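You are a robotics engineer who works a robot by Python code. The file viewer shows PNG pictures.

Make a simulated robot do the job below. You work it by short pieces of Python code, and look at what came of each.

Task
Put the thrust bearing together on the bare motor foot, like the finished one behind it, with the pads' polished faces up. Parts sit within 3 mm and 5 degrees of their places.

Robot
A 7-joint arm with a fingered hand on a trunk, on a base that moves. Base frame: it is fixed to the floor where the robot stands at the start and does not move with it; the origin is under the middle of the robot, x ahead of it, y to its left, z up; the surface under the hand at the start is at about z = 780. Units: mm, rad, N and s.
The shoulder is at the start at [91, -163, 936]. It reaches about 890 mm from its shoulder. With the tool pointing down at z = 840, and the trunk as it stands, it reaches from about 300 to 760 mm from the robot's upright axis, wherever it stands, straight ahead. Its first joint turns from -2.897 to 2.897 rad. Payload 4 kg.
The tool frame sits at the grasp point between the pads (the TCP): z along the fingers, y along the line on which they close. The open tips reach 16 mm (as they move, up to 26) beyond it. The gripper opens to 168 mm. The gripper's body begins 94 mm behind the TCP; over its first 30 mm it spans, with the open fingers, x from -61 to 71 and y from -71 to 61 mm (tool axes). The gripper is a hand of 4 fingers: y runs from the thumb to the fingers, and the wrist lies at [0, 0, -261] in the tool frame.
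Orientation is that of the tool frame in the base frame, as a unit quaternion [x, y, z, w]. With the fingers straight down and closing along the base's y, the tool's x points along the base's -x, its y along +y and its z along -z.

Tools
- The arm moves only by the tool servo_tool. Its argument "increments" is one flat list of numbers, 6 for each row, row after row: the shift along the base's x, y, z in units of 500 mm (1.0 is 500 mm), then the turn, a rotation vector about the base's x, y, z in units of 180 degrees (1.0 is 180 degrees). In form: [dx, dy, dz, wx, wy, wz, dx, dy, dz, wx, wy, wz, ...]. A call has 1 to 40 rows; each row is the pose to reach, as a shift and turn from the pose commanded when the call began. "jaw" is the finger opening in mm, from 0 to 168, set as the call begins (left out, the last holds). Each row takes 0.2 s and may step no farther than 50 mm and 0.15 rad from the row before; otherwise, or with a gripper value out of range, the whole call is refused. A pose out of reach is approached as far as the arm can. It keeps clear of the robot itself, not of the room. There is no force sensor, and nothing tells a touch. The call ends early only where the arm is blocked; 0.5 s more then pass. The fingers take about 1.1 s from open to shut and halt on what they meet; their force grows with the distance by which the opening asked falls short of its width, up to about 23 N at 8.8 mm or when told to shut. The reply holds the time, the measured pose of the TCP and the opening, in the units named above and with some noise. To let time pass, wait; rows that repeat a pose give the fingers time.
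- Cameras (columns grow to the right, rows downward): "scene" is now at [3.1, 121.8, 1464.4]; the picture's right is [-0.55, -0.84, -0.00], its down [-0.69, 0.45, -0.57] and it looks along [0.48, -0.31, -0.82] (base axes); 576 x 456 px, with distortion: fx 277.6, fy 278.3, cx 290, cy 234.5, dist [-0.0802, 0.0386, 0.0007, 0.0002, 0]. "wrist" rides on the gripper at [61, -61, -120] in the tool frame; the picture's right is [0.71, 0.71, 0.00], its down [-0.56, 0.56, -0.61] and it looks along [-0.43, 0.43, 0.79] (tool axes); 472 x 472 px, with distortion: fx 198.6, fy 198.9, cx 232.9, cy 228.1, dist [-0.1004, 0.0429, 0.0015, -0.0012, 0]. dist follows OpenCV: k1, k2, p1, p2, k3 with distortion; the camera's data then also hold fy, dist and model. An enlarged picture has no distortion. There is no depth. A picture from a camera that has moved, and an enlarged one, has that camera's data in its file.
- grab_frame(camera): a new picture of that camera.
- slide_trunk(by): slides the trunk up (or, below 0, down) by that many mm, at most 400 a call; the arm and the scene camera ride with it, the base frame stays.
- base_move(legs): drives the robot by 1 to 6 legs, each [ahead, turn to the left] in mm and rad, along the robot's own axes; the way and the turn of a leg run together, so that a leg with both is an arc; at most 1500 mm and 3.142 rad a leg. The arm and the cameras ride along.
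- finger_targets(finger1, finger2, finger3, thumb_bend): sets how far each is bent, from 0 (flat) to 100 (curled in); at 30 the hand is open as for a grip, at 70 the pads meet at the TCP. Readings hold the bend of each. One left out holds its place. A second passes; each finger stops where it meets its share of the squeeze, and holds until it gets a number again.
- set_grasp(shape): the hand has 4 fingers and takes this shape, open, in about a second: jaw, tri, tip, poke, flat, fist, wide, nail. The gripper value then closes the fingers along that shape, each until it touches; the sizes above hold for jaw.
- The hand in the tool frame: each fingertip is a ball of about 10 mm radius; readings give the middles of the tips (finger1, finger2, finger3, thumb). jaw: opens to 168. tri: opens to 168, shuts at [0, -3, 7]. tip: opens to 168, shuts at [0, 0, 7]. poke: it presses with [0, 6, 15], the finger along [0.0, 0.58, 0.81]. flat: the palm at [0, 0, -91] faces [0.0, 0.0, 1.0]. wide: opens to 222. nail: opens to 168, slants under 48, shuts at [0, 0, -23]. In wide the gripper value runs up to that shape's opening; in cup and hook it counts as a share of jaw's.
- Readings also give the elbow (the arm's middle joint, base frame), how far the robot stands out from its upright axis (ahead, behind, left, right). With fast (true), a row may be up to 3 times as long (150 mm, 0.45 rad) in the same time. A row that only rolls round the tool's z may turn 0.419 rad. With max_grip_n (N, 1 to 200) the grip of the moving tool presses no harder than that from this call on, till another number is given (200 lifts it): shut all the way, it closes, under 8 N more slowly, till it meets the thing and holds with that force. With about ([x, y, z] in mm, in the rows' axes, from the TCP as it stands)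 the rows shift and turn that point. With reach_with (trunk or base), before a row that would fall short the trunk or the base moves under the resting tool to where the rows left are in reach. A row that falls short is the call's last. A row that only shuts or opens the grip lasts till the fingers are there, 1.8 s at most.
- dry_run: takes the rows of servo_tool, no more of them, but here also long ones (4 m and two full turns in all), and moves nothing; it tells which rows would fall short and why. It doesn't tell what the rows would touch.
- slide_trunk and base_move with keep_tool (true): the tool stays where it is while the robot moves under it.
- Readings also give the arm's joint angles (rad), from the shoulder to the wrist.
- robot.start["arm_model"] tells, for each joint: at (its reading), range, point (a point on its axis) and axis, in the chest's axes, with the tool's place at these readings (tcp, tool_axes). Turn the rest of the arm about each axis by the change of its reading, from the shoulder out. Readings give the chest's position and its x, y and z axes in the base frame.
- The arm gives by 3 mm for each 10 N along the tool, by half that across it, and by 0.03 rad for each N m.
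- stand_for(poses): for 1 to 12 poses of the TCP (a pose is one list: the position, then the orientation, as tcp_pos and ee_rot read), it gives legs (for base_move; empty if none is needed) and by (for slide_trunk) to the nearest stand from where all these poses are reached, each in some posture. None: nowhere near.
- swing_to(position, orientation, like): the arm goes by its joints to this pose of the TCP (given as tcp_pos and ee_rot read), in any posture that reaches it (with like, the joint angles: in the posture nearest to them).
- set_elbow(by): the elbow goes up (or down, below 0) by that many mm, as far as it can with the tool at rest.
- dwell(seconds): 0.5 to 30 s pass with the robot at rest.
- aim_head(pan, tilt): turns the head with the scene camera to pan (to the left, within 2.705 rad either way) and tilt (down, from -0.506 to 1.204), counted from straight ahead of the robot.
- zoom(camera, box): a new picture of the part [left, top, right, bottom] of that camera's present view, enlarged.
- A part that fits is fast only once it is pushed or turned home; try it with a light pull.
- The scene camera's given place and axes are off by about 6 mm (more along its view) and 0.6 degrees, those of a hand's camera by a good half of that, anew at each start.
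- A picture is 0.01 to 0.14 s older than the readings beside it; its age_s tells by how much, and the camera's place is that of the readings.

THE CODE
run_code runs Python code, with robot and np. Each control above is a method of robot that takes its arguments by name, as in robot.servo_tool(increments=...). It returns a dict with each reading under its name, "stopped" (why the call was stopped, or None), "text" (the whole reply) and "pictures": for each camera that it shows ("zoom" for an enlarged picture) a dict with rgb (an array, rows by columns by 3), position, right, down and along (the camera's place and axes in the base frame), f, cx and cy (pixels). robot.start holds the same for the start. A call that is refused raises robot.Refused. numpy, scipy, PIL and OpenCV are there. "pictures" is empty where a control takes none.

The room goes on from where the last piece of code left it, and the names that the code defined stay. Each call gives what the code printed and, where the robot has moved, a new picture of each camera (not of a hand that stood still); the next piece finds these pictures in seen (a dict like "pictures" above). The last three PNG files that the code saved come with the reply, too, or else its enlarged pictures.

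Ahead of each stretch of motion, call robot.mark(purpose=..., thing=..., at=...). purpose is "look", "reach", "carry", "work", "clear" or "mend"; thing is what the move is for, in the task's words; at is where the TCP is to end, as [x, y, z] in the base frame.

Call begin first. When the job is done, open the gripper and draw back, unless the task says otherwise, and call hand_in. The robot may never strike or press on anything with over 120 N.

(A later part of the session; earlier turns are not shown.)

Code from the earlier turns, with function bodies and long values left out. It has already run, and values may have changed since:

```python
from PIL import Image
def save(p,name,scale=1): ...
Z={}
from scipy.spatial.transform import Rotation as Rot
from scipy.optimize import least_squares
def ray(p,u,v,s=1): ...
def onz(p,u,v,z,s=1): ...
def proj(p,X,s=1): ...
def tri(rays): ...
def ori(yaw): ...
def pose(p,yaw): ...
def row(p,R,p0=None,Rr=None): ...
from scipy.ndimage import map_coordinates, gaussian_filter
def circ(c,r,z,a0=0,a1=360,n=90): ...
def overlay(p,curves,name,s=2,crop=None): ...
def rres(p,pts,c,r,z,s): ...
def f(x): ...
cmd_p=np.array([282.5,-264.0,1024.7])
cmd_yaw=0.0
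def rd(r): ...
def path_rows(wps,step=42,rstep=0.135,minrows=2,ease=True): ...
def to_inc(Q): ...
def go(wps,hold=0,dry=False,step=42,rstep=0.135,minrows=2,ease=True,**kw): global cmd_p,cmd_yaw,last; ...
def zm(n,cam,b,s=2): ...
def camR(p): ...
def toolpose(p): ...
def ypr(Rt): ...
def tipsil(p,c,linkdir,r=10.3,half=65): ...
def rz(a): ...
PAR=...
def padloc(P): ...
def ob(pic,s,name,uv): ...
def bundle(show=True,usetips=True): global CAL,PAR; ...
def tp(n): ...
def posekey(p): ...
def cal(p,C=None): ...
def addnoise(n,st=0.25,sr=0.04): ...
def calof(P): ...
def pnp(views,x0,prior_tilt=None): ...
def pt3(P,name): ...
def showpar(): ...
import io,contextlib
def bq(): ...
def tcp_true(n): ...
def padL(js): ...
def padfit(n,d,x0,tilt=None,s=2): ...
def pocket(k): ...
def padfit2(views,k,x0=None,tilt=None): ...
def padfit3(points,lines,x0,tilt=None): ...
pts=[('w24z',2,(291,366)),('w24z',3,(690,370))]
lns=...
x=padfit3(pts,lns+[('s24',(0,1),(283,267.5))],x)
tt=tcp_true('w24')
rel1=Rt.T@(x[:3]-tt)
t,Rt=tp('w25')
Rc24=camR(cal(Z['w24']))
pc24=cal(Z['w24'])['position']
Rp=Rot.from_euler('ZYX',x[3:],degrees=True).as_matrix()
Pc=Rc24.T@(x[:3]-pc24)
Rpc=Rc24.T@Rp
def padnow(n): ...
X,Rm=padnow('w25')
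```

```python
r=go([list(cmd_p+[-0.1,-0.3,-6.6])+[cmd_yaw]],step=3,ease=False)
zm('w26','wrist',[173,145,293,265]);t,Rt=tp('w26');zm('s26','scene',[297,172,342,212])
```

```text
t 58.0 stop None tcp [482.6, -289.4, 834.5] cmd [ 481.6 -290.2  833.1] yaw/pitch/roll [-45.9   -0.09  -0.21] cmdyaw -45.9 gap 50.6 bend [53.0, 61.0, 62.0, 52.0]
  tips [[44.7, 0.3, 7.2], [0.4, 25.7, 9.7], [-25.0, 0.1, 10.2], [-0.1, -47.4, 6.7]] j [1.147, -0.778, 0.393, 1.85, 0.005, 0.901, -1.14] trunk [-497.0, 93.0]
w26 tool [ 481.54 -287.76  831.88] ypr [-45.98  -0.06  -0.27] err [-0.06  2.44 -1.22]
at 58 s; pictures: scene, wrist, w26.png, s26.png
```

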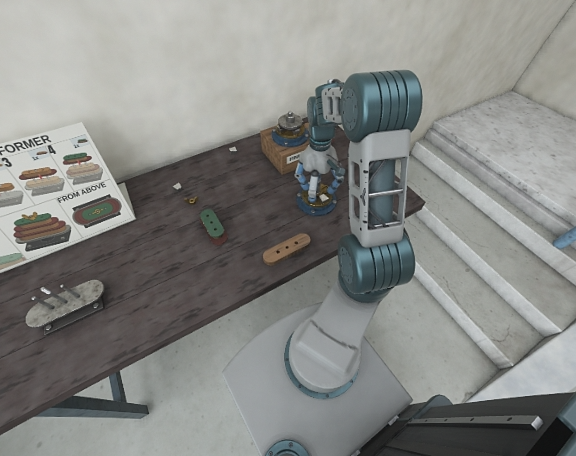

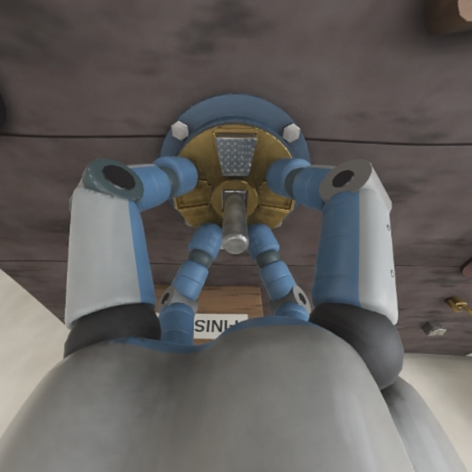

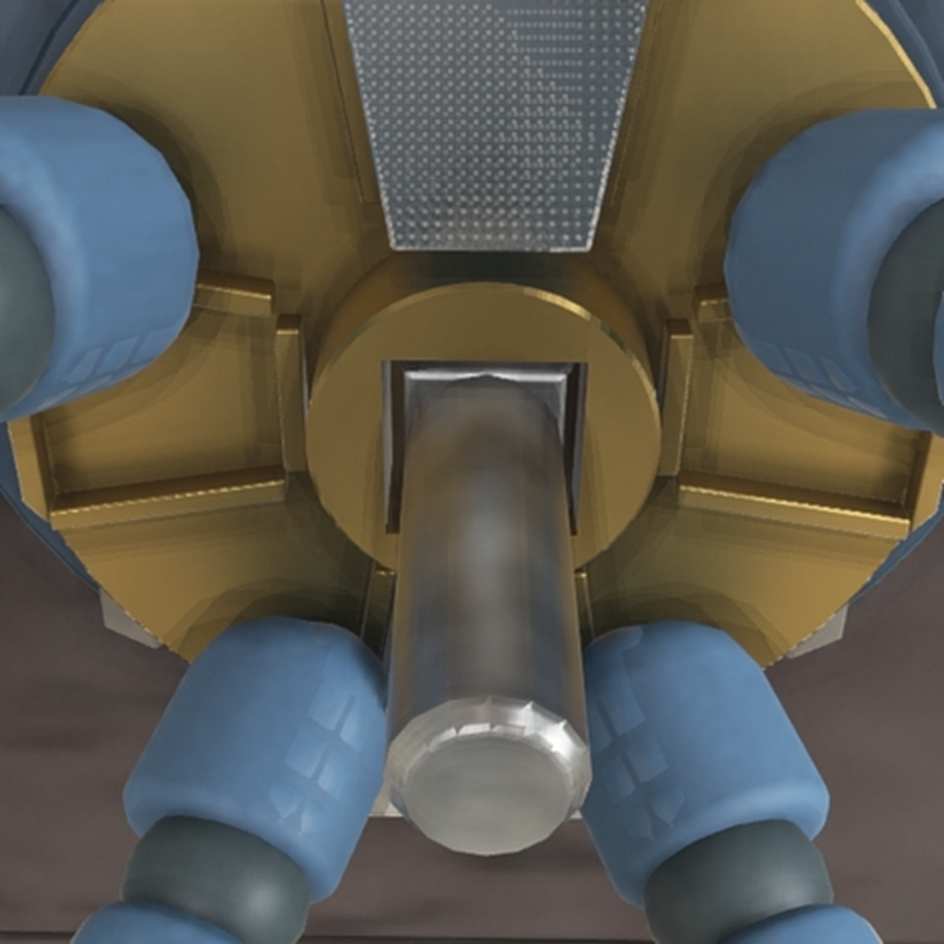

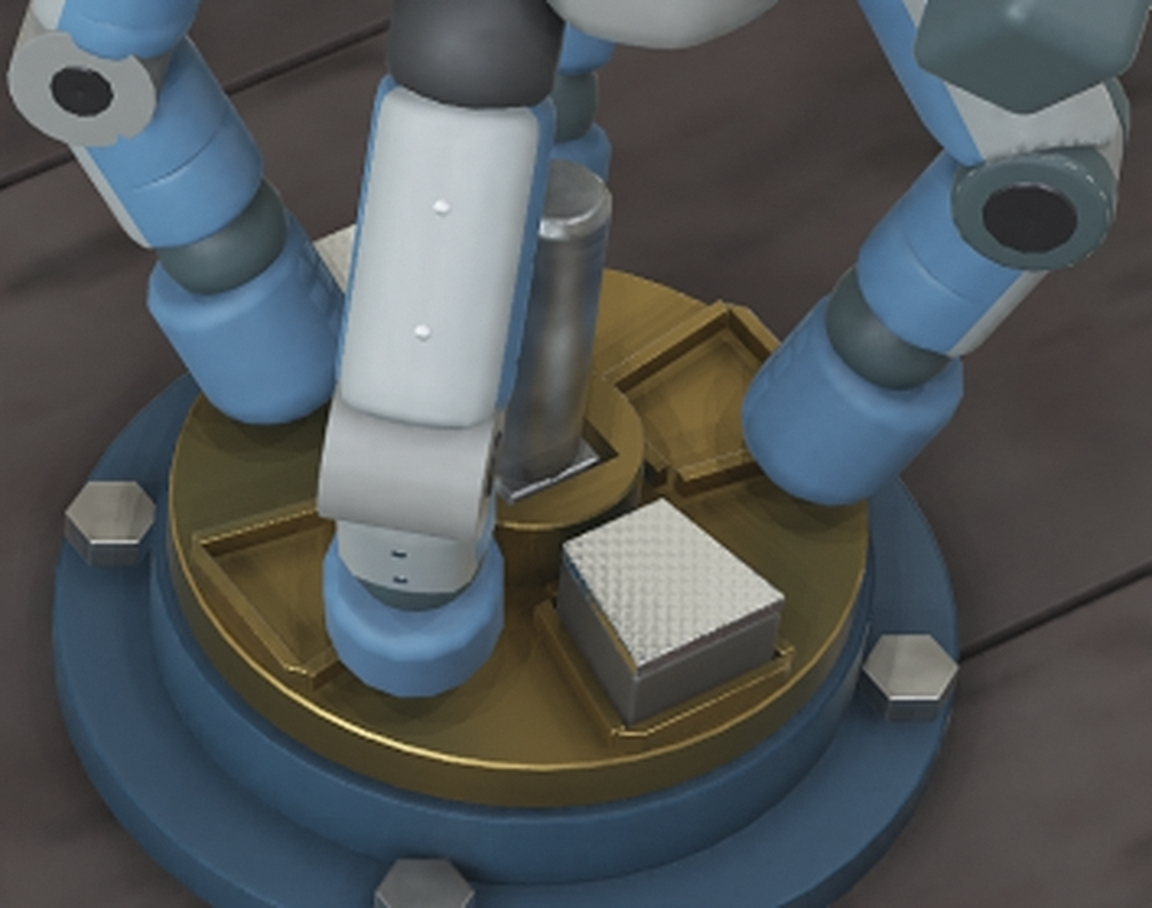

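```python
for nm,uv in [(('khole',2),(383,360)),(('khole',3),(587,362)),(('khole',1),(387,533)),(('khole',0),(576,535)),(('kp',3,1),(50,514)),(('kp',1,-1),(910,521)),(('post',),(488,797))]: ob('w26',2,nm,uv)
addnoise('w26',0.6,0.06)
with contextlib.redirect_stdout(io.StringIO()): bundle()
X,Rm=padnow('w26');print(X-pocket(0),Rot.from_matrix(Rm).as_euler('ZYX',degrees=True),PAR['kpsi'],tcp_true('w26'))
```

```text
[ 0.84 -0.07 -0.01] [-1.82  0.86  0.13] -1.866131426764058 [ 481.76 -288.49  831.89]
at 58 s; pictures: none, as the robot has not moved
```

```python
r=go([list(cmd_p+[-0.7,0,-0.3])+[cmd_yaw]],minrows=1)
robot.mark(purpose='clear',thing='pad (beside the box)',at=[481,-290,905])
r=robot.finger_targets(finger2=57,finger3=57);last=r;rd(r)
zm('w27','wrist',[173,145,293,265]);t,Rt=tp('w27');zm('s27','scene',[297,172,342,212])
```

```text
t 58.5 stop None tcp [481.7, -290.1, 833.7] cmd [ 480.9 -290.2  832.8] yaw/pitch/roll [-45.9   -0.03  -0.36] cmdyaw -45.9 gap 50.6 bend [53.0, 61.0, 62.0, 52.0]
  tips [[44.7, 0.3, 7.2], [0.4, 25.7, 9.7], [-25.0, 0.1, 10.2], [-0.1, -47.4, 6.7]] j [1.147, -0.778, 0.393, 1.85, 0.005, 0.899, -1.143] trunk [-497.0, 93.0]
t 59.8 stop None tcp [481.5, -290.4, 833.6] cmd [ 480.9 -290.2  832.8] yaw/pitch/roll [-46.05   0.02  -0.26] cmdyaw -45.9 gap 50.6 bend [53.0, 58.0, 58.0, 52.0]
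  tips [[44.7, 0.3, 7.2], [1.1, 34.9, 7.9], [-34.6, 0.1, 9.1], [-0.1, -47.4, 6.7]] j [1.148, -0.777, 0.393, 1.85, 0.005, 0.899, -1.143] trunk [-497.0, 93.0]
w27 tool [ 481.49 -289.21  831.52] ypr [-45.98  -0.03  -0.2 ] err [ 0.59  0.99 -1.28]
at 60 s; pictures: scene, wrist, w27.png, s27.png
```

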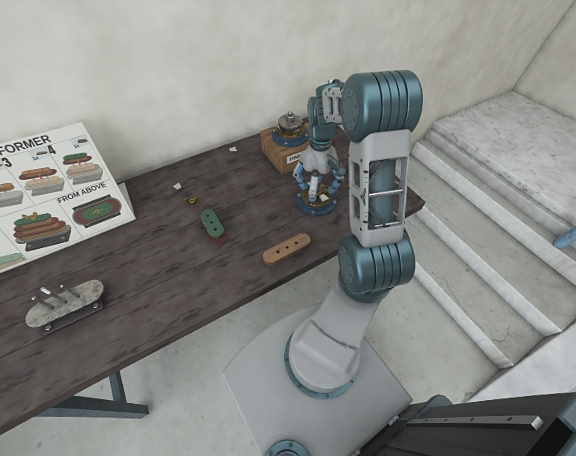

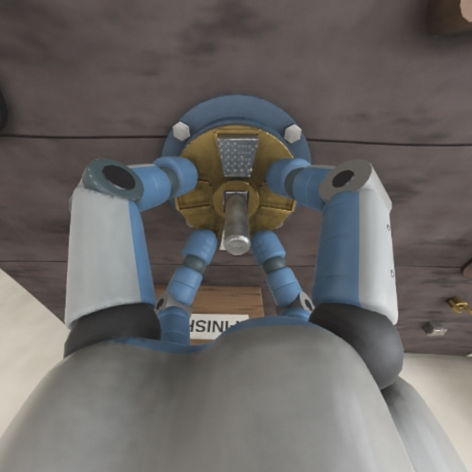

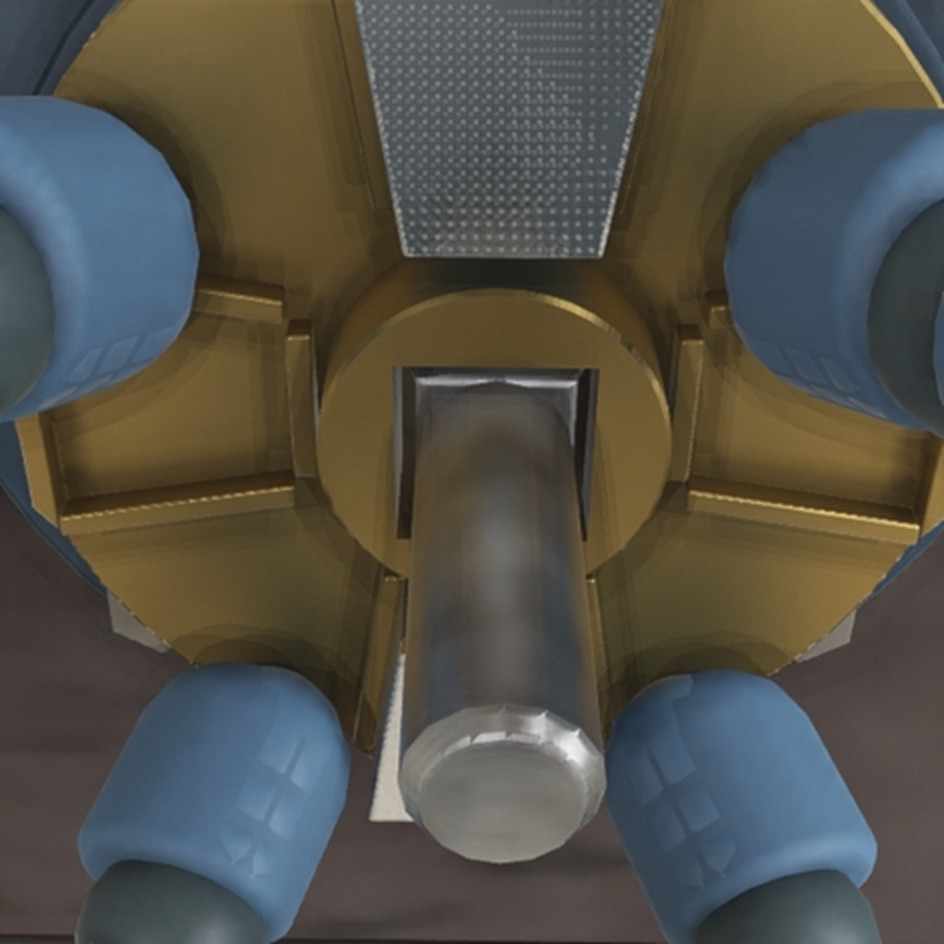

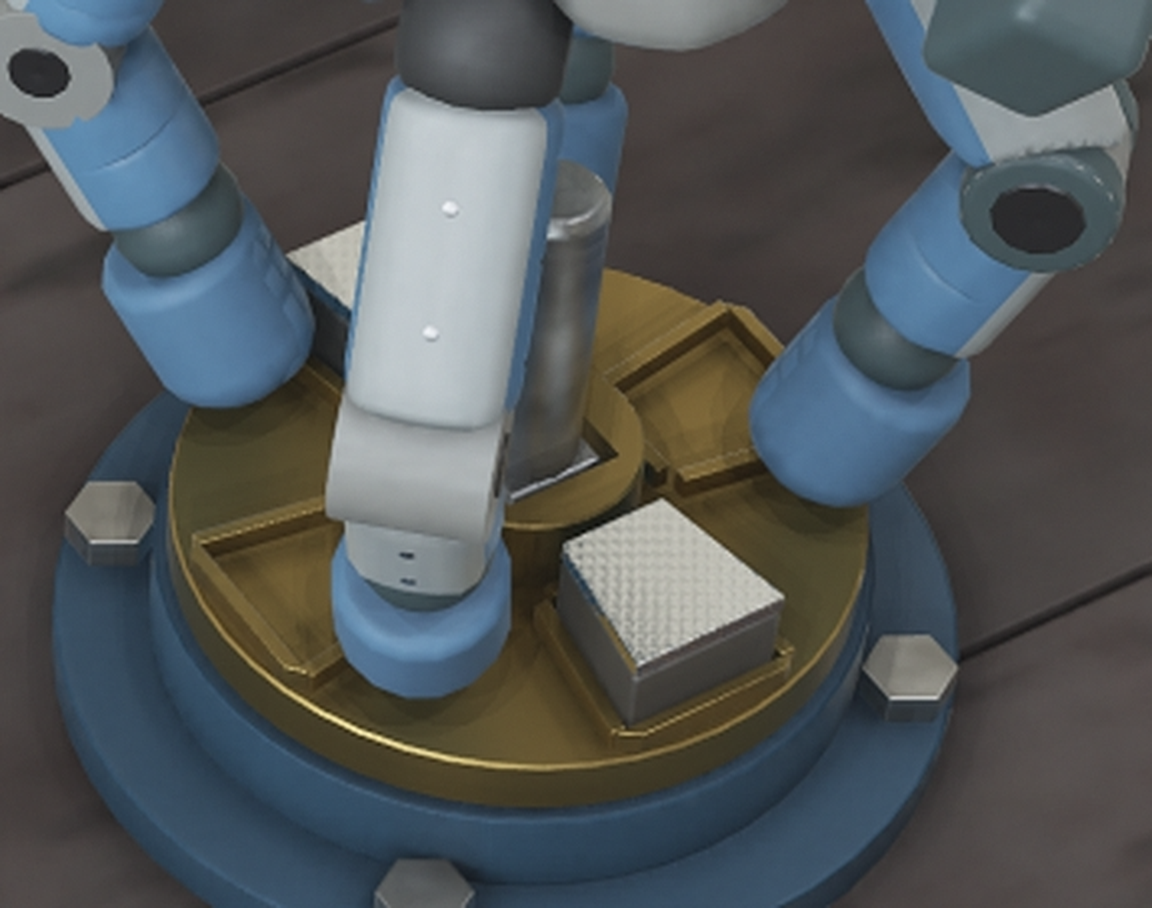

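```python
zt=PAR['zt']
p=cal(Z['pad2']);print('back edge',onz(p,0,335,zt,1.5),onz(p,864,45,zt,1.5))
p=cal(Z['fin']);print('box rear-left foot',onz(p,136,468,zt,1.5),'top',onz(p,122,295,866.7,1.5),'table corner',onz(p,675,120,zt,1.5))
zm('s27wall','scene',[330,40,576,234]);zm('w27wall','wrist',[272,230,472,430]);zm('s27b','scene',[150,100,290,210])
```

```text
back edge [ 903.38 -102.69  780.78] [ 895.02 -281.8   780.78]
box rear-left foot [ 790.14 -261.15  780.78] top [ 789.38 -261.98  866.7 ] table corner [ 880.87 -620.39  780.78]
at 60 s; pictures: s27wall.png, w27wall.png, s27b.png
```

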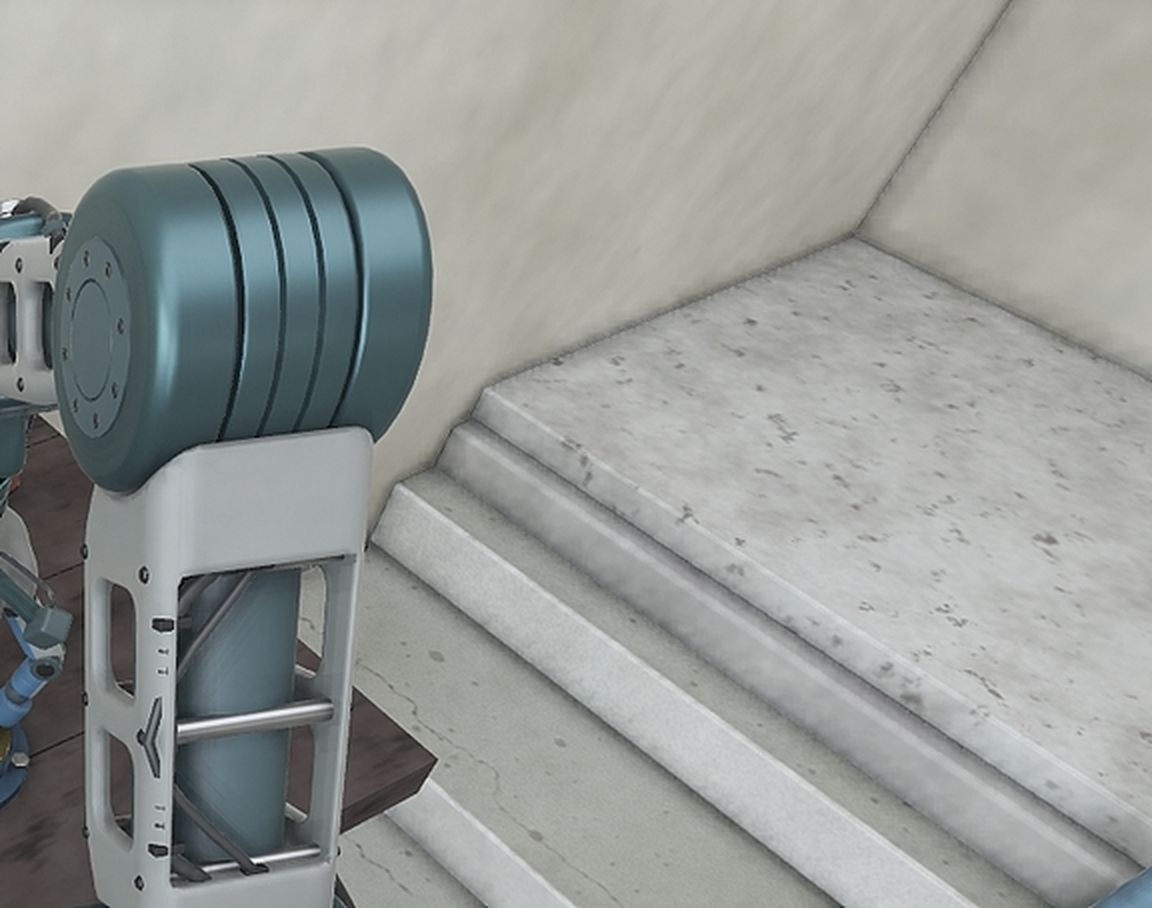

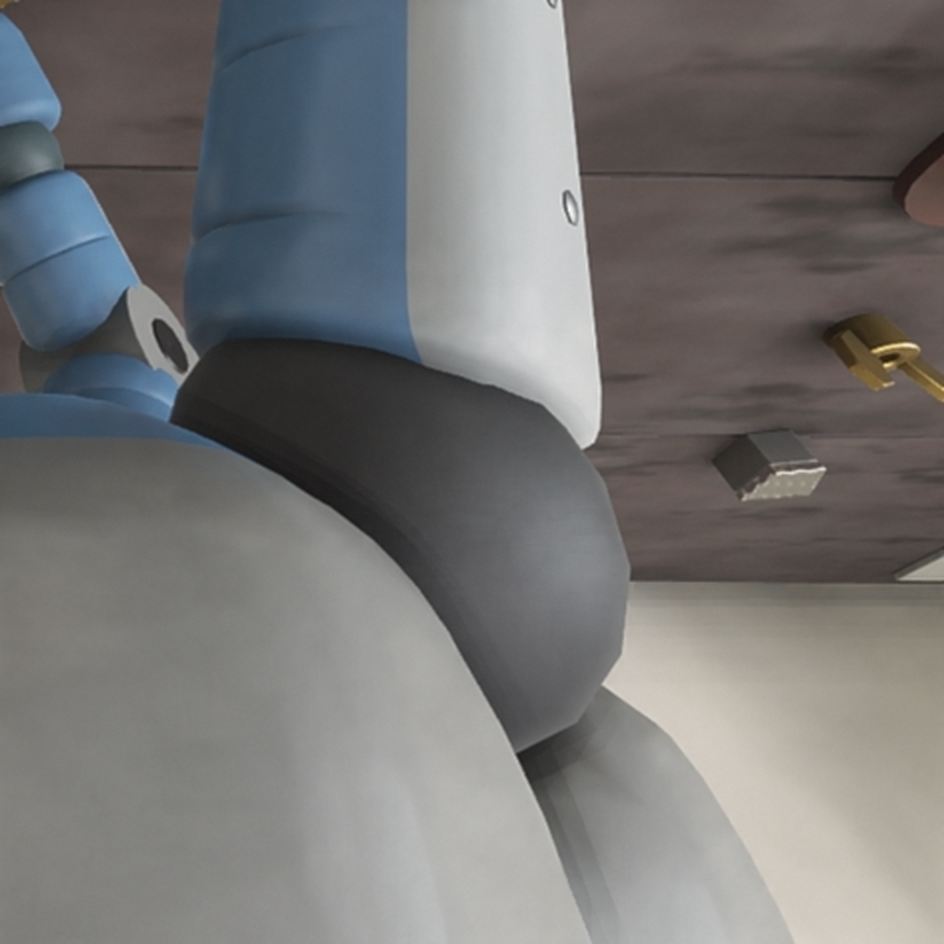

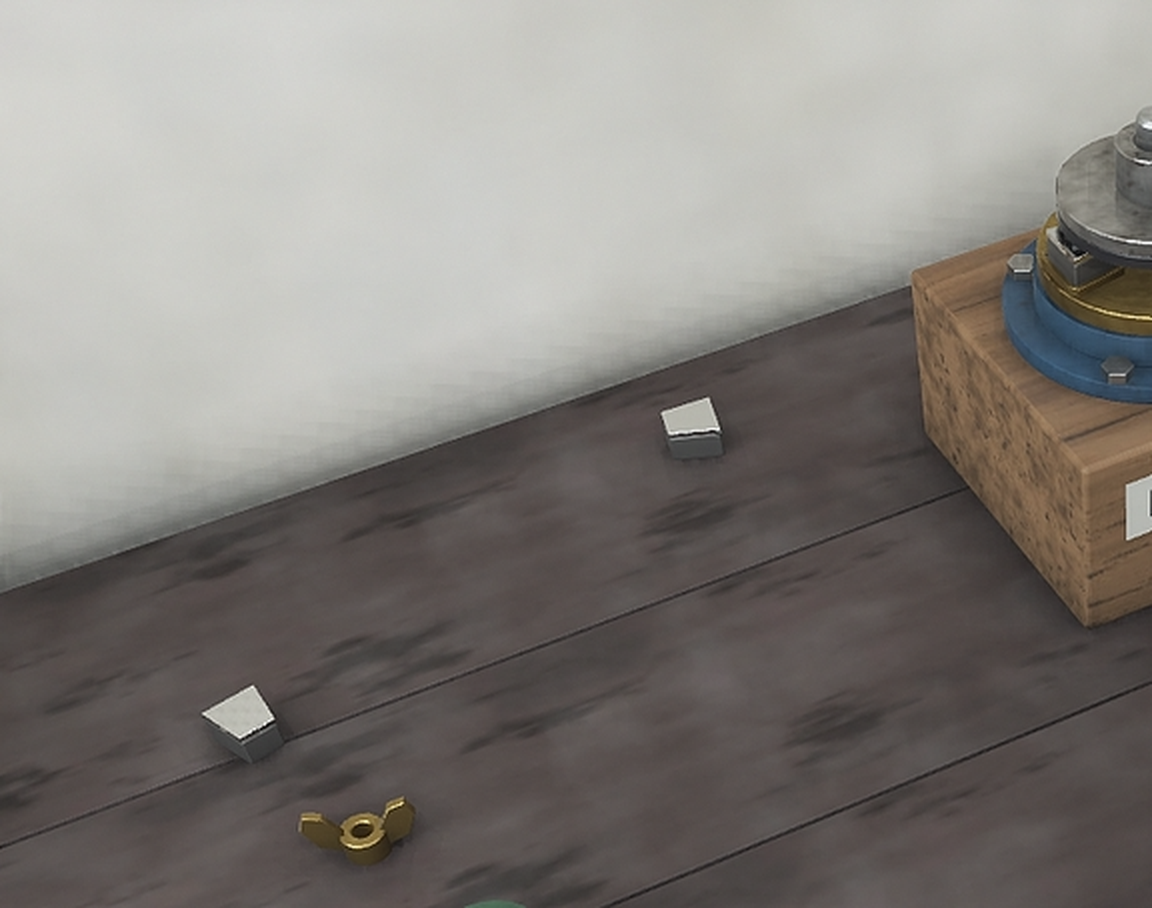

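```python
def avgzoom(n,cam,b,k=6):
    ims=[]
    for i in range(k):
        r=robot.zoom(camera=cam,box=[float(x) for x in b]);ims.append(r['pictures']['zoom']['rgb'].astype(float))
    Z[n]=r['pictures']['zoom'];Z[n]['cam']=cam;Z[n]['rgb']=np.mean(ims,0);print(np.std(ims,0).mean());return Z[n]
avgzoom('sw','scene',[60,20,270,186]);avgzoom('ww','wrist',[372,340,472,440])
e0=np.array([900.6,-163.4,zt]);ew=np.array([np.sin(np.radians(2.5)),np.cos(np.radians(2.5)),0]);en=np.array([ew[1],-ew[0],0])
def ortho(n,D,yr,zr,st=1.5):
    p=cal(Z[n]);Y,H=np.meshgrid(np.arange(*yr,st),np.arange(*zr,st)[::-1])
    X=e0+en*D+Y.reshape(-1,1)*ew+H.reshape(-1,1)*[0,0,1];uv=proj(p,X);g=np.asarray(p['rgb'],float).mean(2)
    return map_coordinates(g,[uv[:,1],uv[:,0]],order=1,cval=np.nan).reshape(Y.shape)
def hp(a,m,s1=2,s2=14):
    f=lambda s:gaussian_filter(np.where(m,a,0),s)/np.maximum(gaussian_filter(m*1.,s),1e-3);return f(s1)-f(s2)
A=ortho('sw',30,(0,500),(0,250));B=ortho('ww',30,(0,500),(0,250))
out=[]
for a in (A,B):
    m=np.isfinite(a)&(a>150);out.append(np.clip(128+25*hp(np.nan_to_num(a),m)*m,0,255))
Image.fromarray(np.vstack(out).astype(np.uint8)).resize((1002,1002)).save('o1.png');save(Z['ww'],'ww.png',1)
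```

```text
0.6637001463964293
5.163942188560665
at 60 s; pictures: o1.png, ww.png
```

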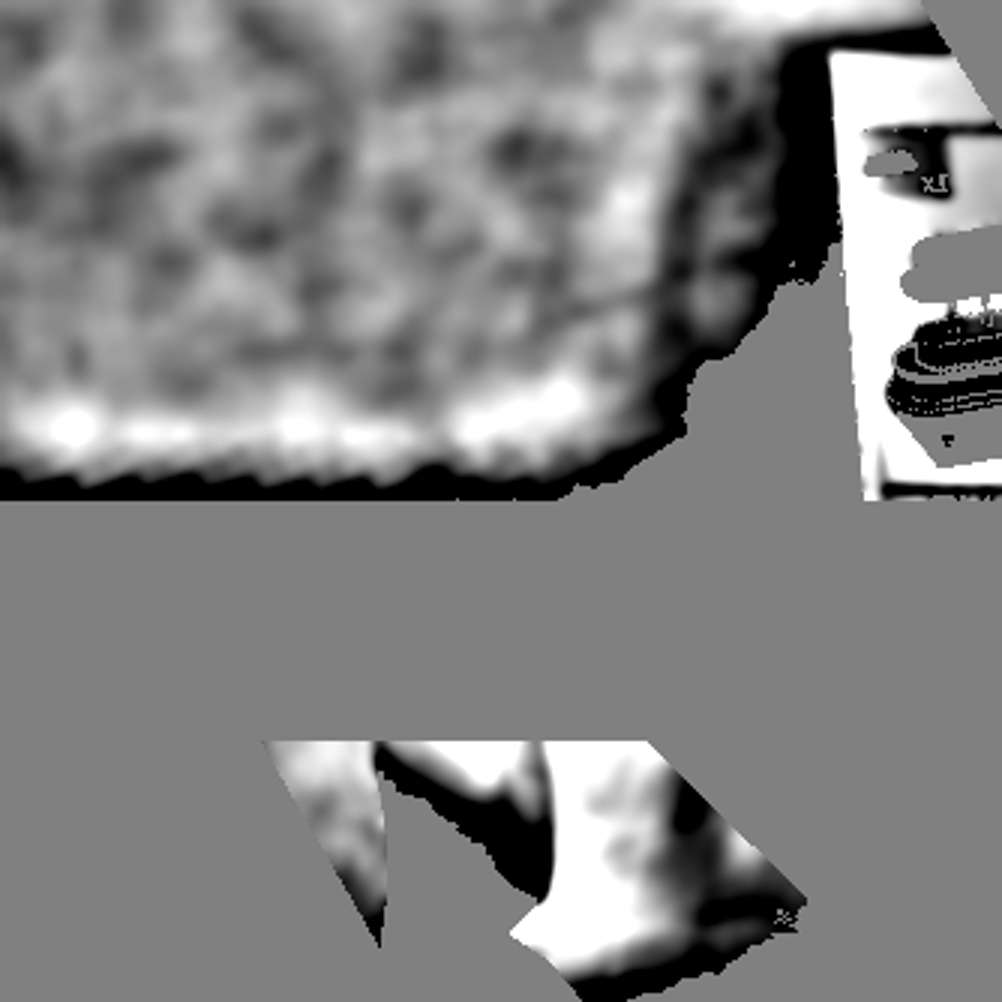

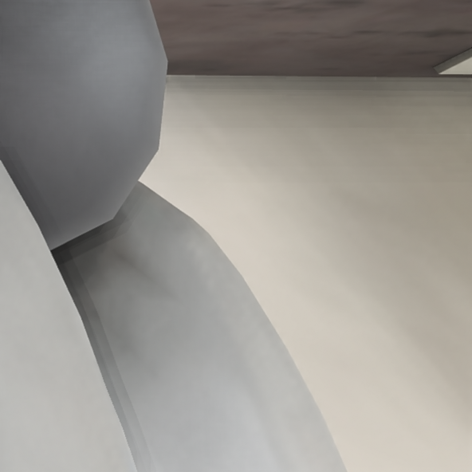

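```python
zm('s27c','scene',[165,175,255,250])
p=cal(Z['s27b']);print('nut top',onz(p,362,829,zt+13,2),'nut foot front',onz(p,367,864,zt,2),'wings',onz(p,310,817,zt+24,2),onz(p,400,801,zt+24,2))
print(tri([ray(p,362,829,2),ray(cal(Z['wpad3']),603,203,1.8)]),tri([ray(p,310,817,2),ray(cal(Z['wpad3']),652,337,1.8)]),tri([ray(p,400,801,2),ray(cal(Z['wpad3']),547,224,1.8)]))
```

```text
nut top [678.22  62.41 793.78] nut foot front [672.07  66.57 780.78] wings [684.39  78.6  804.78] [673.24  44.92 804.78]
(array([678.73,  62.44, 792.36]), [0.67, 0.67]) (array([682.93,  78.67, 806.41]), [0.17, 0.17]) (array([671.42,  45.18, 805.87]), [0.5, 0.5])
at 60 s; pictures: s27c.png
```

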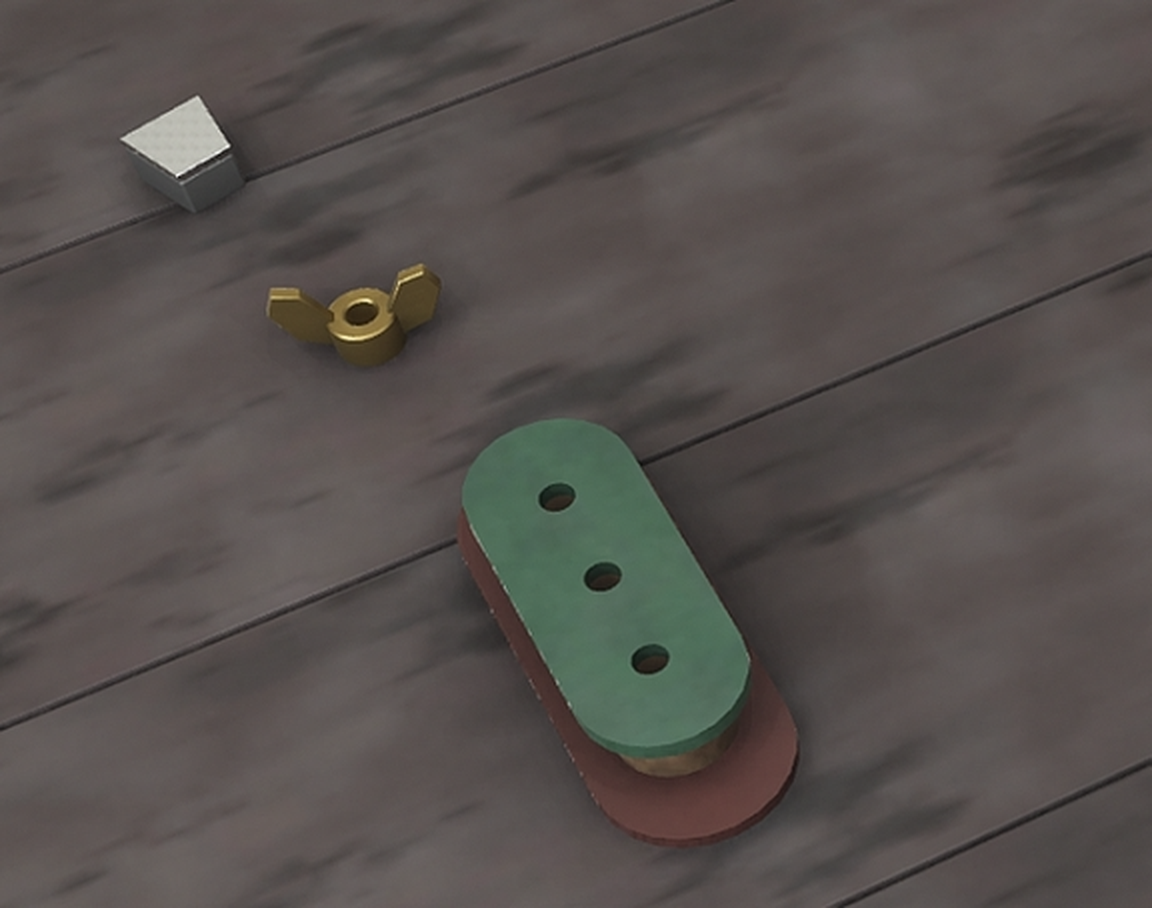

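```python
p=cal(Z['s27c']);print('green far end',onz(p,545,420,810,2),onz(p,470,480,810,2))
r=robot.slide_trunk(by=78);last=r;cmd_p=cmd_p+[0,0,78];rd(r);print(r['chest position'],r['stands out'])
r=robot.set_grasp(shape='tip');last=r;rd(r)
zm('w28','wrist',[173,100,293,220]);t,Rt=tp('w28');zm('s28','scene',[285,180,340,228])
```

```text
green far end [600.55  37.72 810.  ] [592.18  61.66 810.  ]
t 61.3 stop None tcp [481.5, -290.9, 910.3] cmd [ 480.9 -290.2  910.8] yaw/pitch/roll [-46.05   0.02  -0.26] cmdyaw -45.9 gap 50.6 bend [53.0, 56.0, 56.0, 52.0]
  tips [[44.7, 0.3, 7.2], [0.1, 38.9, 6.8], [-38.7, 0.2, 7.3], [-0.1, -47.4, 6.7]] j [1.194, -0.84, 0.41, 1.827, 0.005, 0.904, -1.127] trunk [-575.0, 15.0]
[0.1, 0.0, 1093.4] [549.0, 255.0, 267.0, 359.0]
t 62.2 stop None tcp [481.5, -291.0, 910.6] cmd [ 480.9 -290.2  910.8] yaw/pitch/roll [-46.05   0.02  -0.26] cmdyaw -45.9 gap 163.7 bend [5.0, 32.0, 8.0, 31.0]
  tips [[123.5, -0.2, -11.8], [-0.9, 88.1, 8.0], [-119.9, -0.1, -8.5], [-0.6, -91.2, 6.9]] j [1.194, -0.84, 0.41, 1.827, 0.005, 0.904, -1.127] trunk [-575.0, 15.0]
w28 tool [ 481.72 -288.9   909.3 ] ypr [-46.02   0.05  -0.24] err [ 0.82  1.3  -1.5 ]
at 62 s; pictures: scene, wrist, w28.png, s28.png
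```

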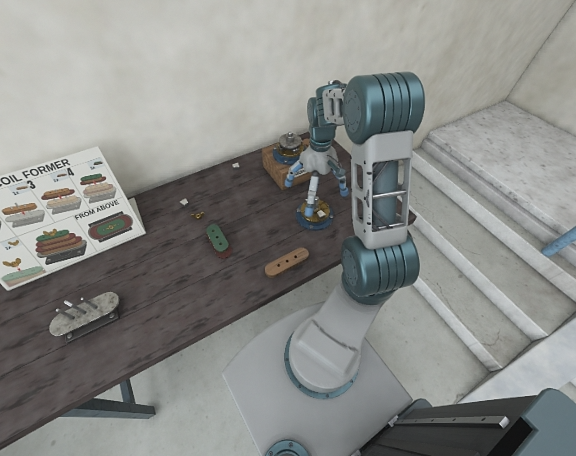

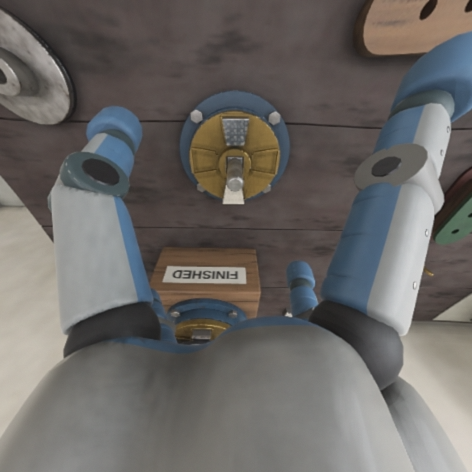

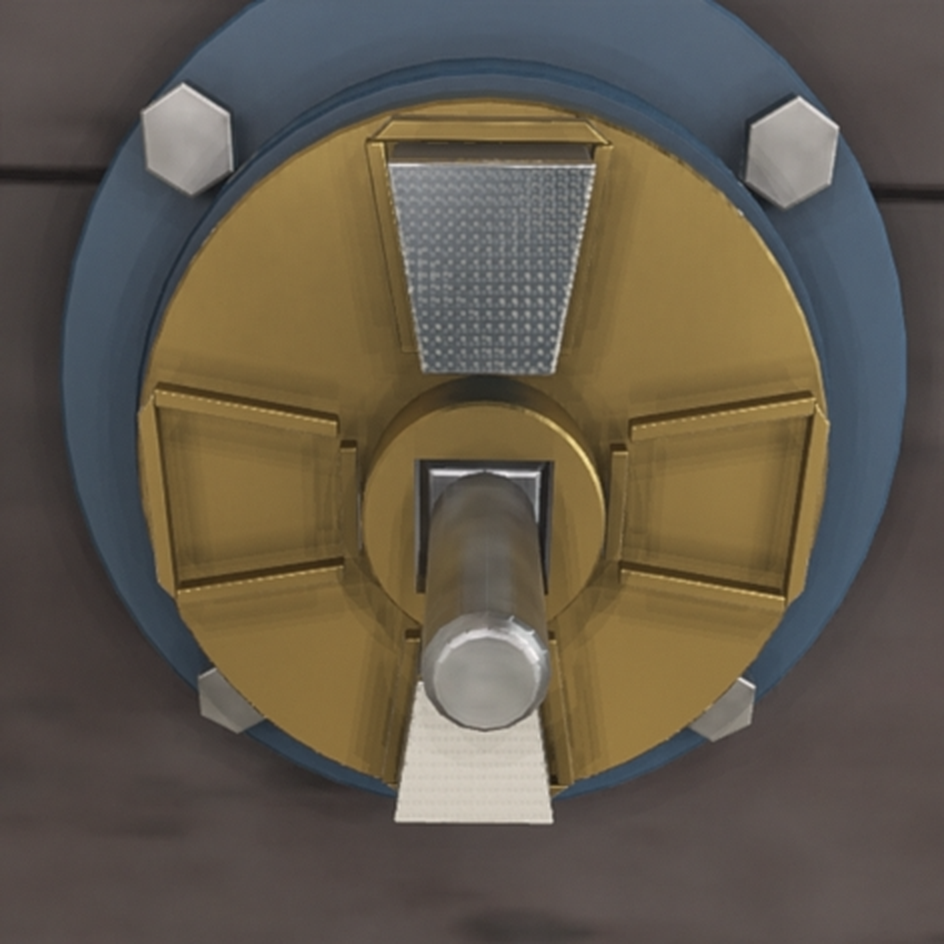

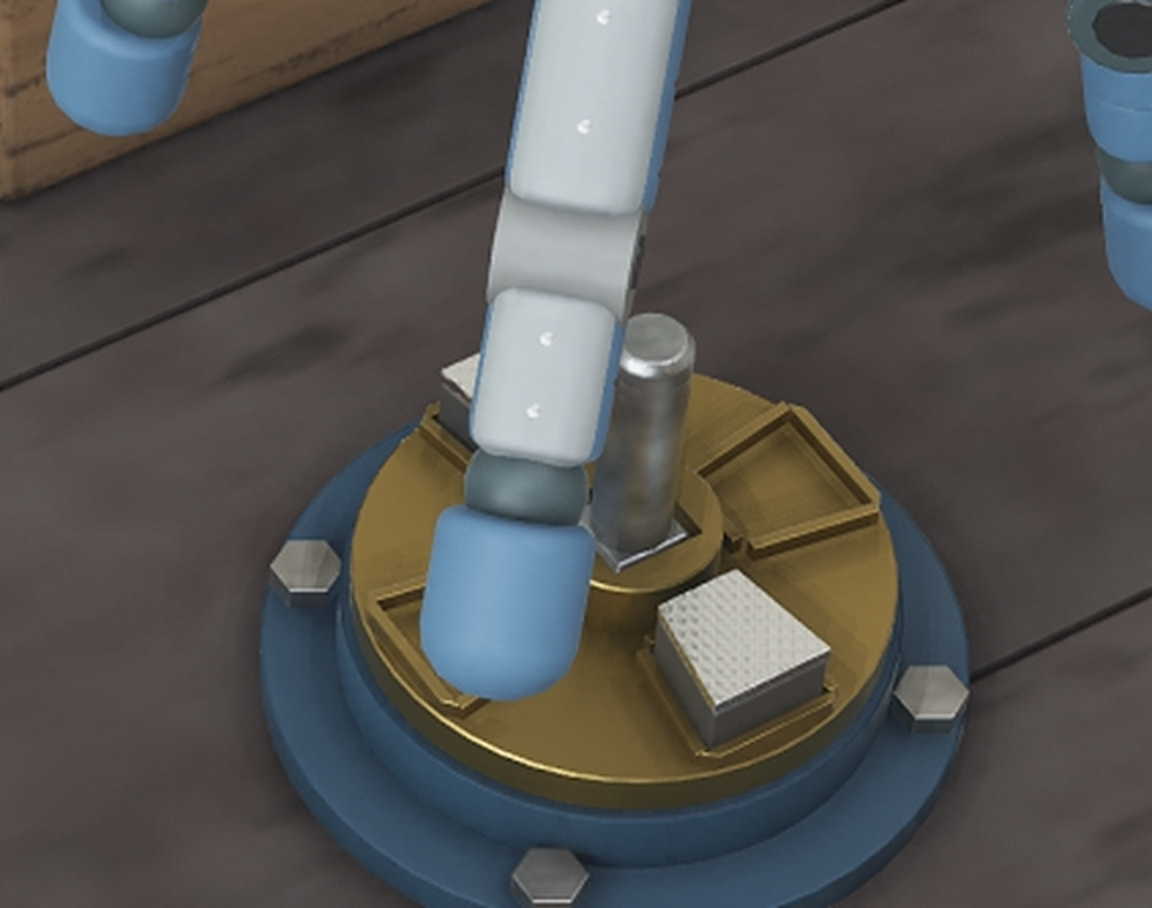

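```python
for nm,uv in [(('khole',2),(415,460)),(('khole',3),(554,461)),(('khole',1),(418,591)),(('khole',0),(548,592)),(('kp',3,1),(177,591)),(('kp',1,-1),(786,599)),(('kp',2,1),(383,142)),(('kp',2,-1),(596,145)),(('post',),(485,685)),(('bolt',2),(186,139)),(('bolt',3),(792,152))]: ob('w28',2,nm,uv)
for nm,uv in [(('bolt',0),(305,563)),(('bolt',2),(931,688)),(('bolt',3),(549,871)),(('post',),(658,338))]: ob('s28',2,nm,uv)
addnoise('w28',0.6,0.06);addnoise('s28',0.8,0.03)
with contextlib.redirect_stdout(io.StringIO()): bundle()
x=padfit3([('w28',1,(394,823)),('w28',0,(553,824)),('w28',2,(417,683)),('s28',0,(441,372))],[('w28',(0,3),(541,720)),('s28',(0,1),(478,355))],list(pocket(0))+[-2,0,0]);print(x[:3]-pocket(0),PAR['kpsi'])
x=padfit3([('w28',0,(389,164)),('w28',1,(596,165)),('w28',2,(555,374)),('w28',3,(421,373)),('s28',1,(715,707)),('s28',0,(829,649)),('s28',3,(736,569)),('s28',2,(658,607))],[],list(pocket(2))+[178,0,0]);print(x[:3]-pocket(2))
zm('w28z','wrist',[213,172,253,212]);zm('s28z','scene',[298,193,318,209])
```

```text
pad [ 501.01 -289.78  812.01   -1.95    1.38   -1.21] res [ 0.4 -0.1  0.1 -0.8  1.1 -0.   0.1 -1.3  1.5  1.2] sd [0.73 0.31 0.99 0.43 1.17 1.17]
[ 0.03 -1.    1.09] -1.8565310081741697
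pad [ 435.19 -286.83  810.19  178.1    -0.75    1.6 ] res [-0.3 -0.9 -0.3  0.  -1.3  0.   1.5  0.2 -0.7 -0.6 -0.2 -0.6 -0.8 -0.3 -1.  -0. ] sd [0.34 0.44 0.43 0.3  1.17 1.72]
[-0.13 -0.18 -0.74]
at 62 s; pictures: w28z.png, s28z.png
```

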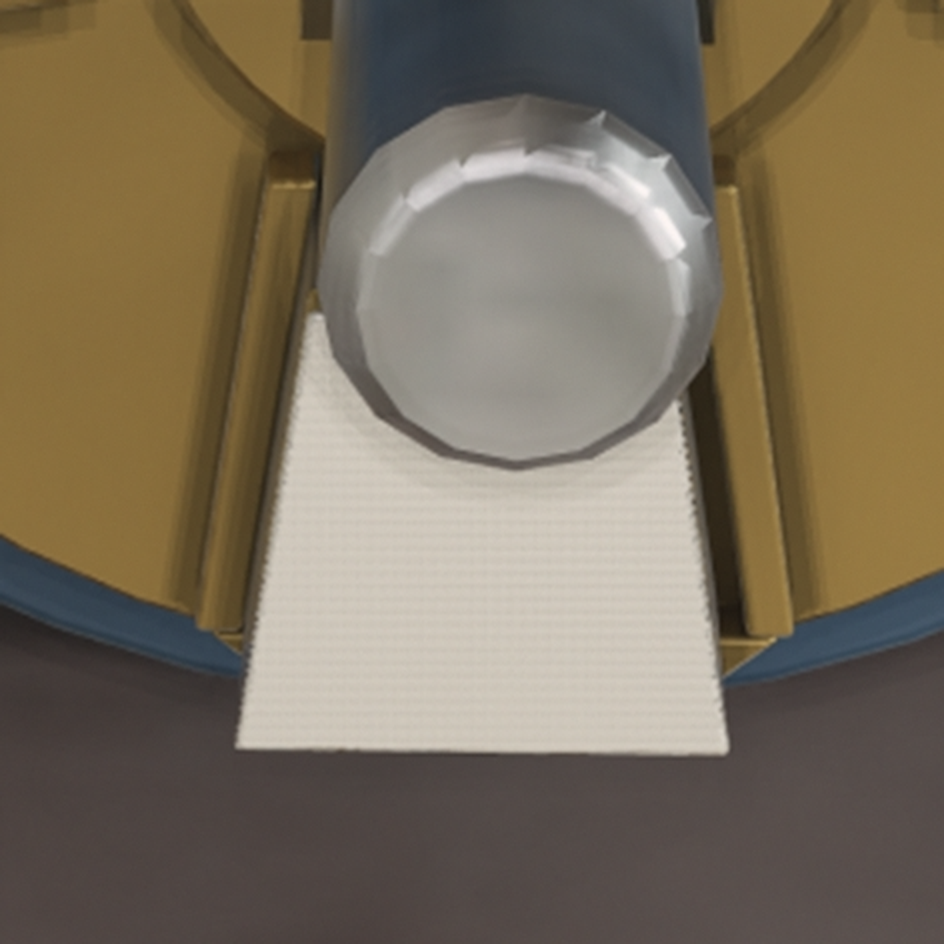

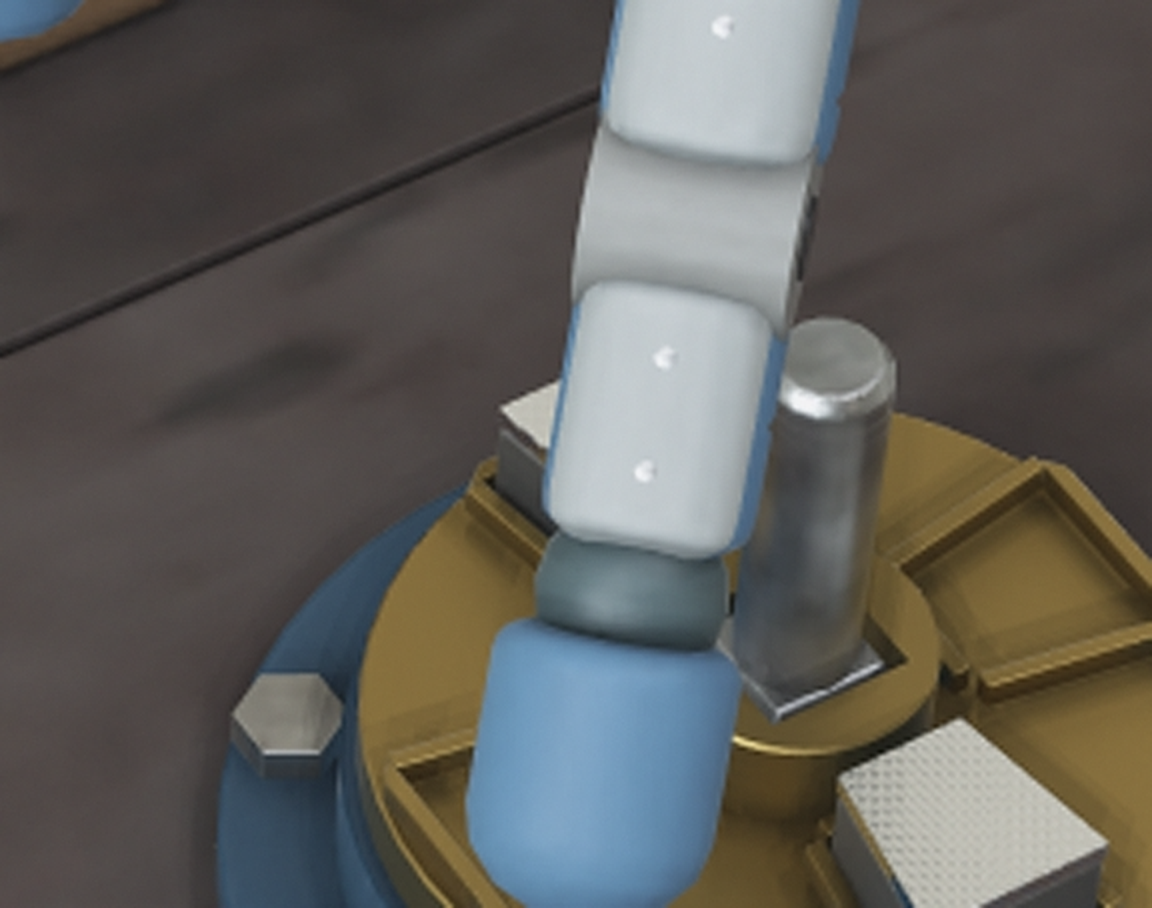

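```python
W=[[530,-140,908,-92],[620,78,885,-168.7]]
go(W,dry=True)
robot.mark(purpose='reach',thing='pad (far left)',at=[764,81,800])
r=go(W,jaw=36,rstep=0.14)
avgzoom('sw_a','scene',[100,30,290,180]);zm('s29','scene',[280,178,350,236])
r=robot.base_move(legs=[[125,0]]);last=r;cmd_p=cmd_p+[125,0,0];rd(r);print(r['robot x, y, heading'],r['chest position'],r['chest axes'],r['stands out'])
zm('w30','wrist',[133,100,333,300]);t,Rt=tp('w30')
```

```text
18 every row is in reach
fingertips at the last pose, as now bent (base frame): [[742.0, 103.0, 897.0], [638.0, -8.0, 877.0], [503.0, 55.0, 894.0], [603.0, 167.0, 878.0]]
t 66.4 stop None tcp [620.7, 76.9, 884.4] cmd [620.  78. 885.] yaw/pitch/roll [-168.75   -0.34   -0.03] cmdyaw -168.7 gap 36.3 bend [4.0, 62.0, 4.0, 61.0]
  tips [[123.8, -0.1, -12.8], [-0.2, 27.9, 6.5], [-124.0, 0.1, -13.4], [-0.1, -27.6, 6.9]] j [0.333, -0.649, 0.592, 1.632, 0.0, 0.923, 1.693] trunk [-575.0, 15.0]
0.6634533886051519
t 67.9 stop None tcp [746.5, 76.8, 885.4] cmd [745.  78. 885.] yaw/pitch/roll [-168.75   -0.23   -0.02] cmdyaw -168.7 gap 36.3 bend [4.0, 62.0, 4.0, 61.0]
  tips [[123.8, -0.1, -12.8], [-0.2, 27.9, 6.5], [-124.0, 0.1, -13.4], [-0.1, -27.6, 6.9]] j [0.333, -0.649, 0.59, 1.632, 0.0, 0.923, 1.689] trunk [-574.0, 16.0]
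[127.8, 1.4, -0.001] [127.4, 0.3, 1093.0] [[1.0, -0.0019, -0.0005], [0.0019, 1.0, -0.0001], [0.0005, 0.0001, 1.0]] [757.0, 255.0, 267.0, 267.0]
w30 tool [747.88  77.68 883.75] ypr [-168.75   -0.18   -0.04] err [ 2.88 -0.32 -1.25]
at 68 s; pictures: scene, wrist, s29.png, w30.png
```

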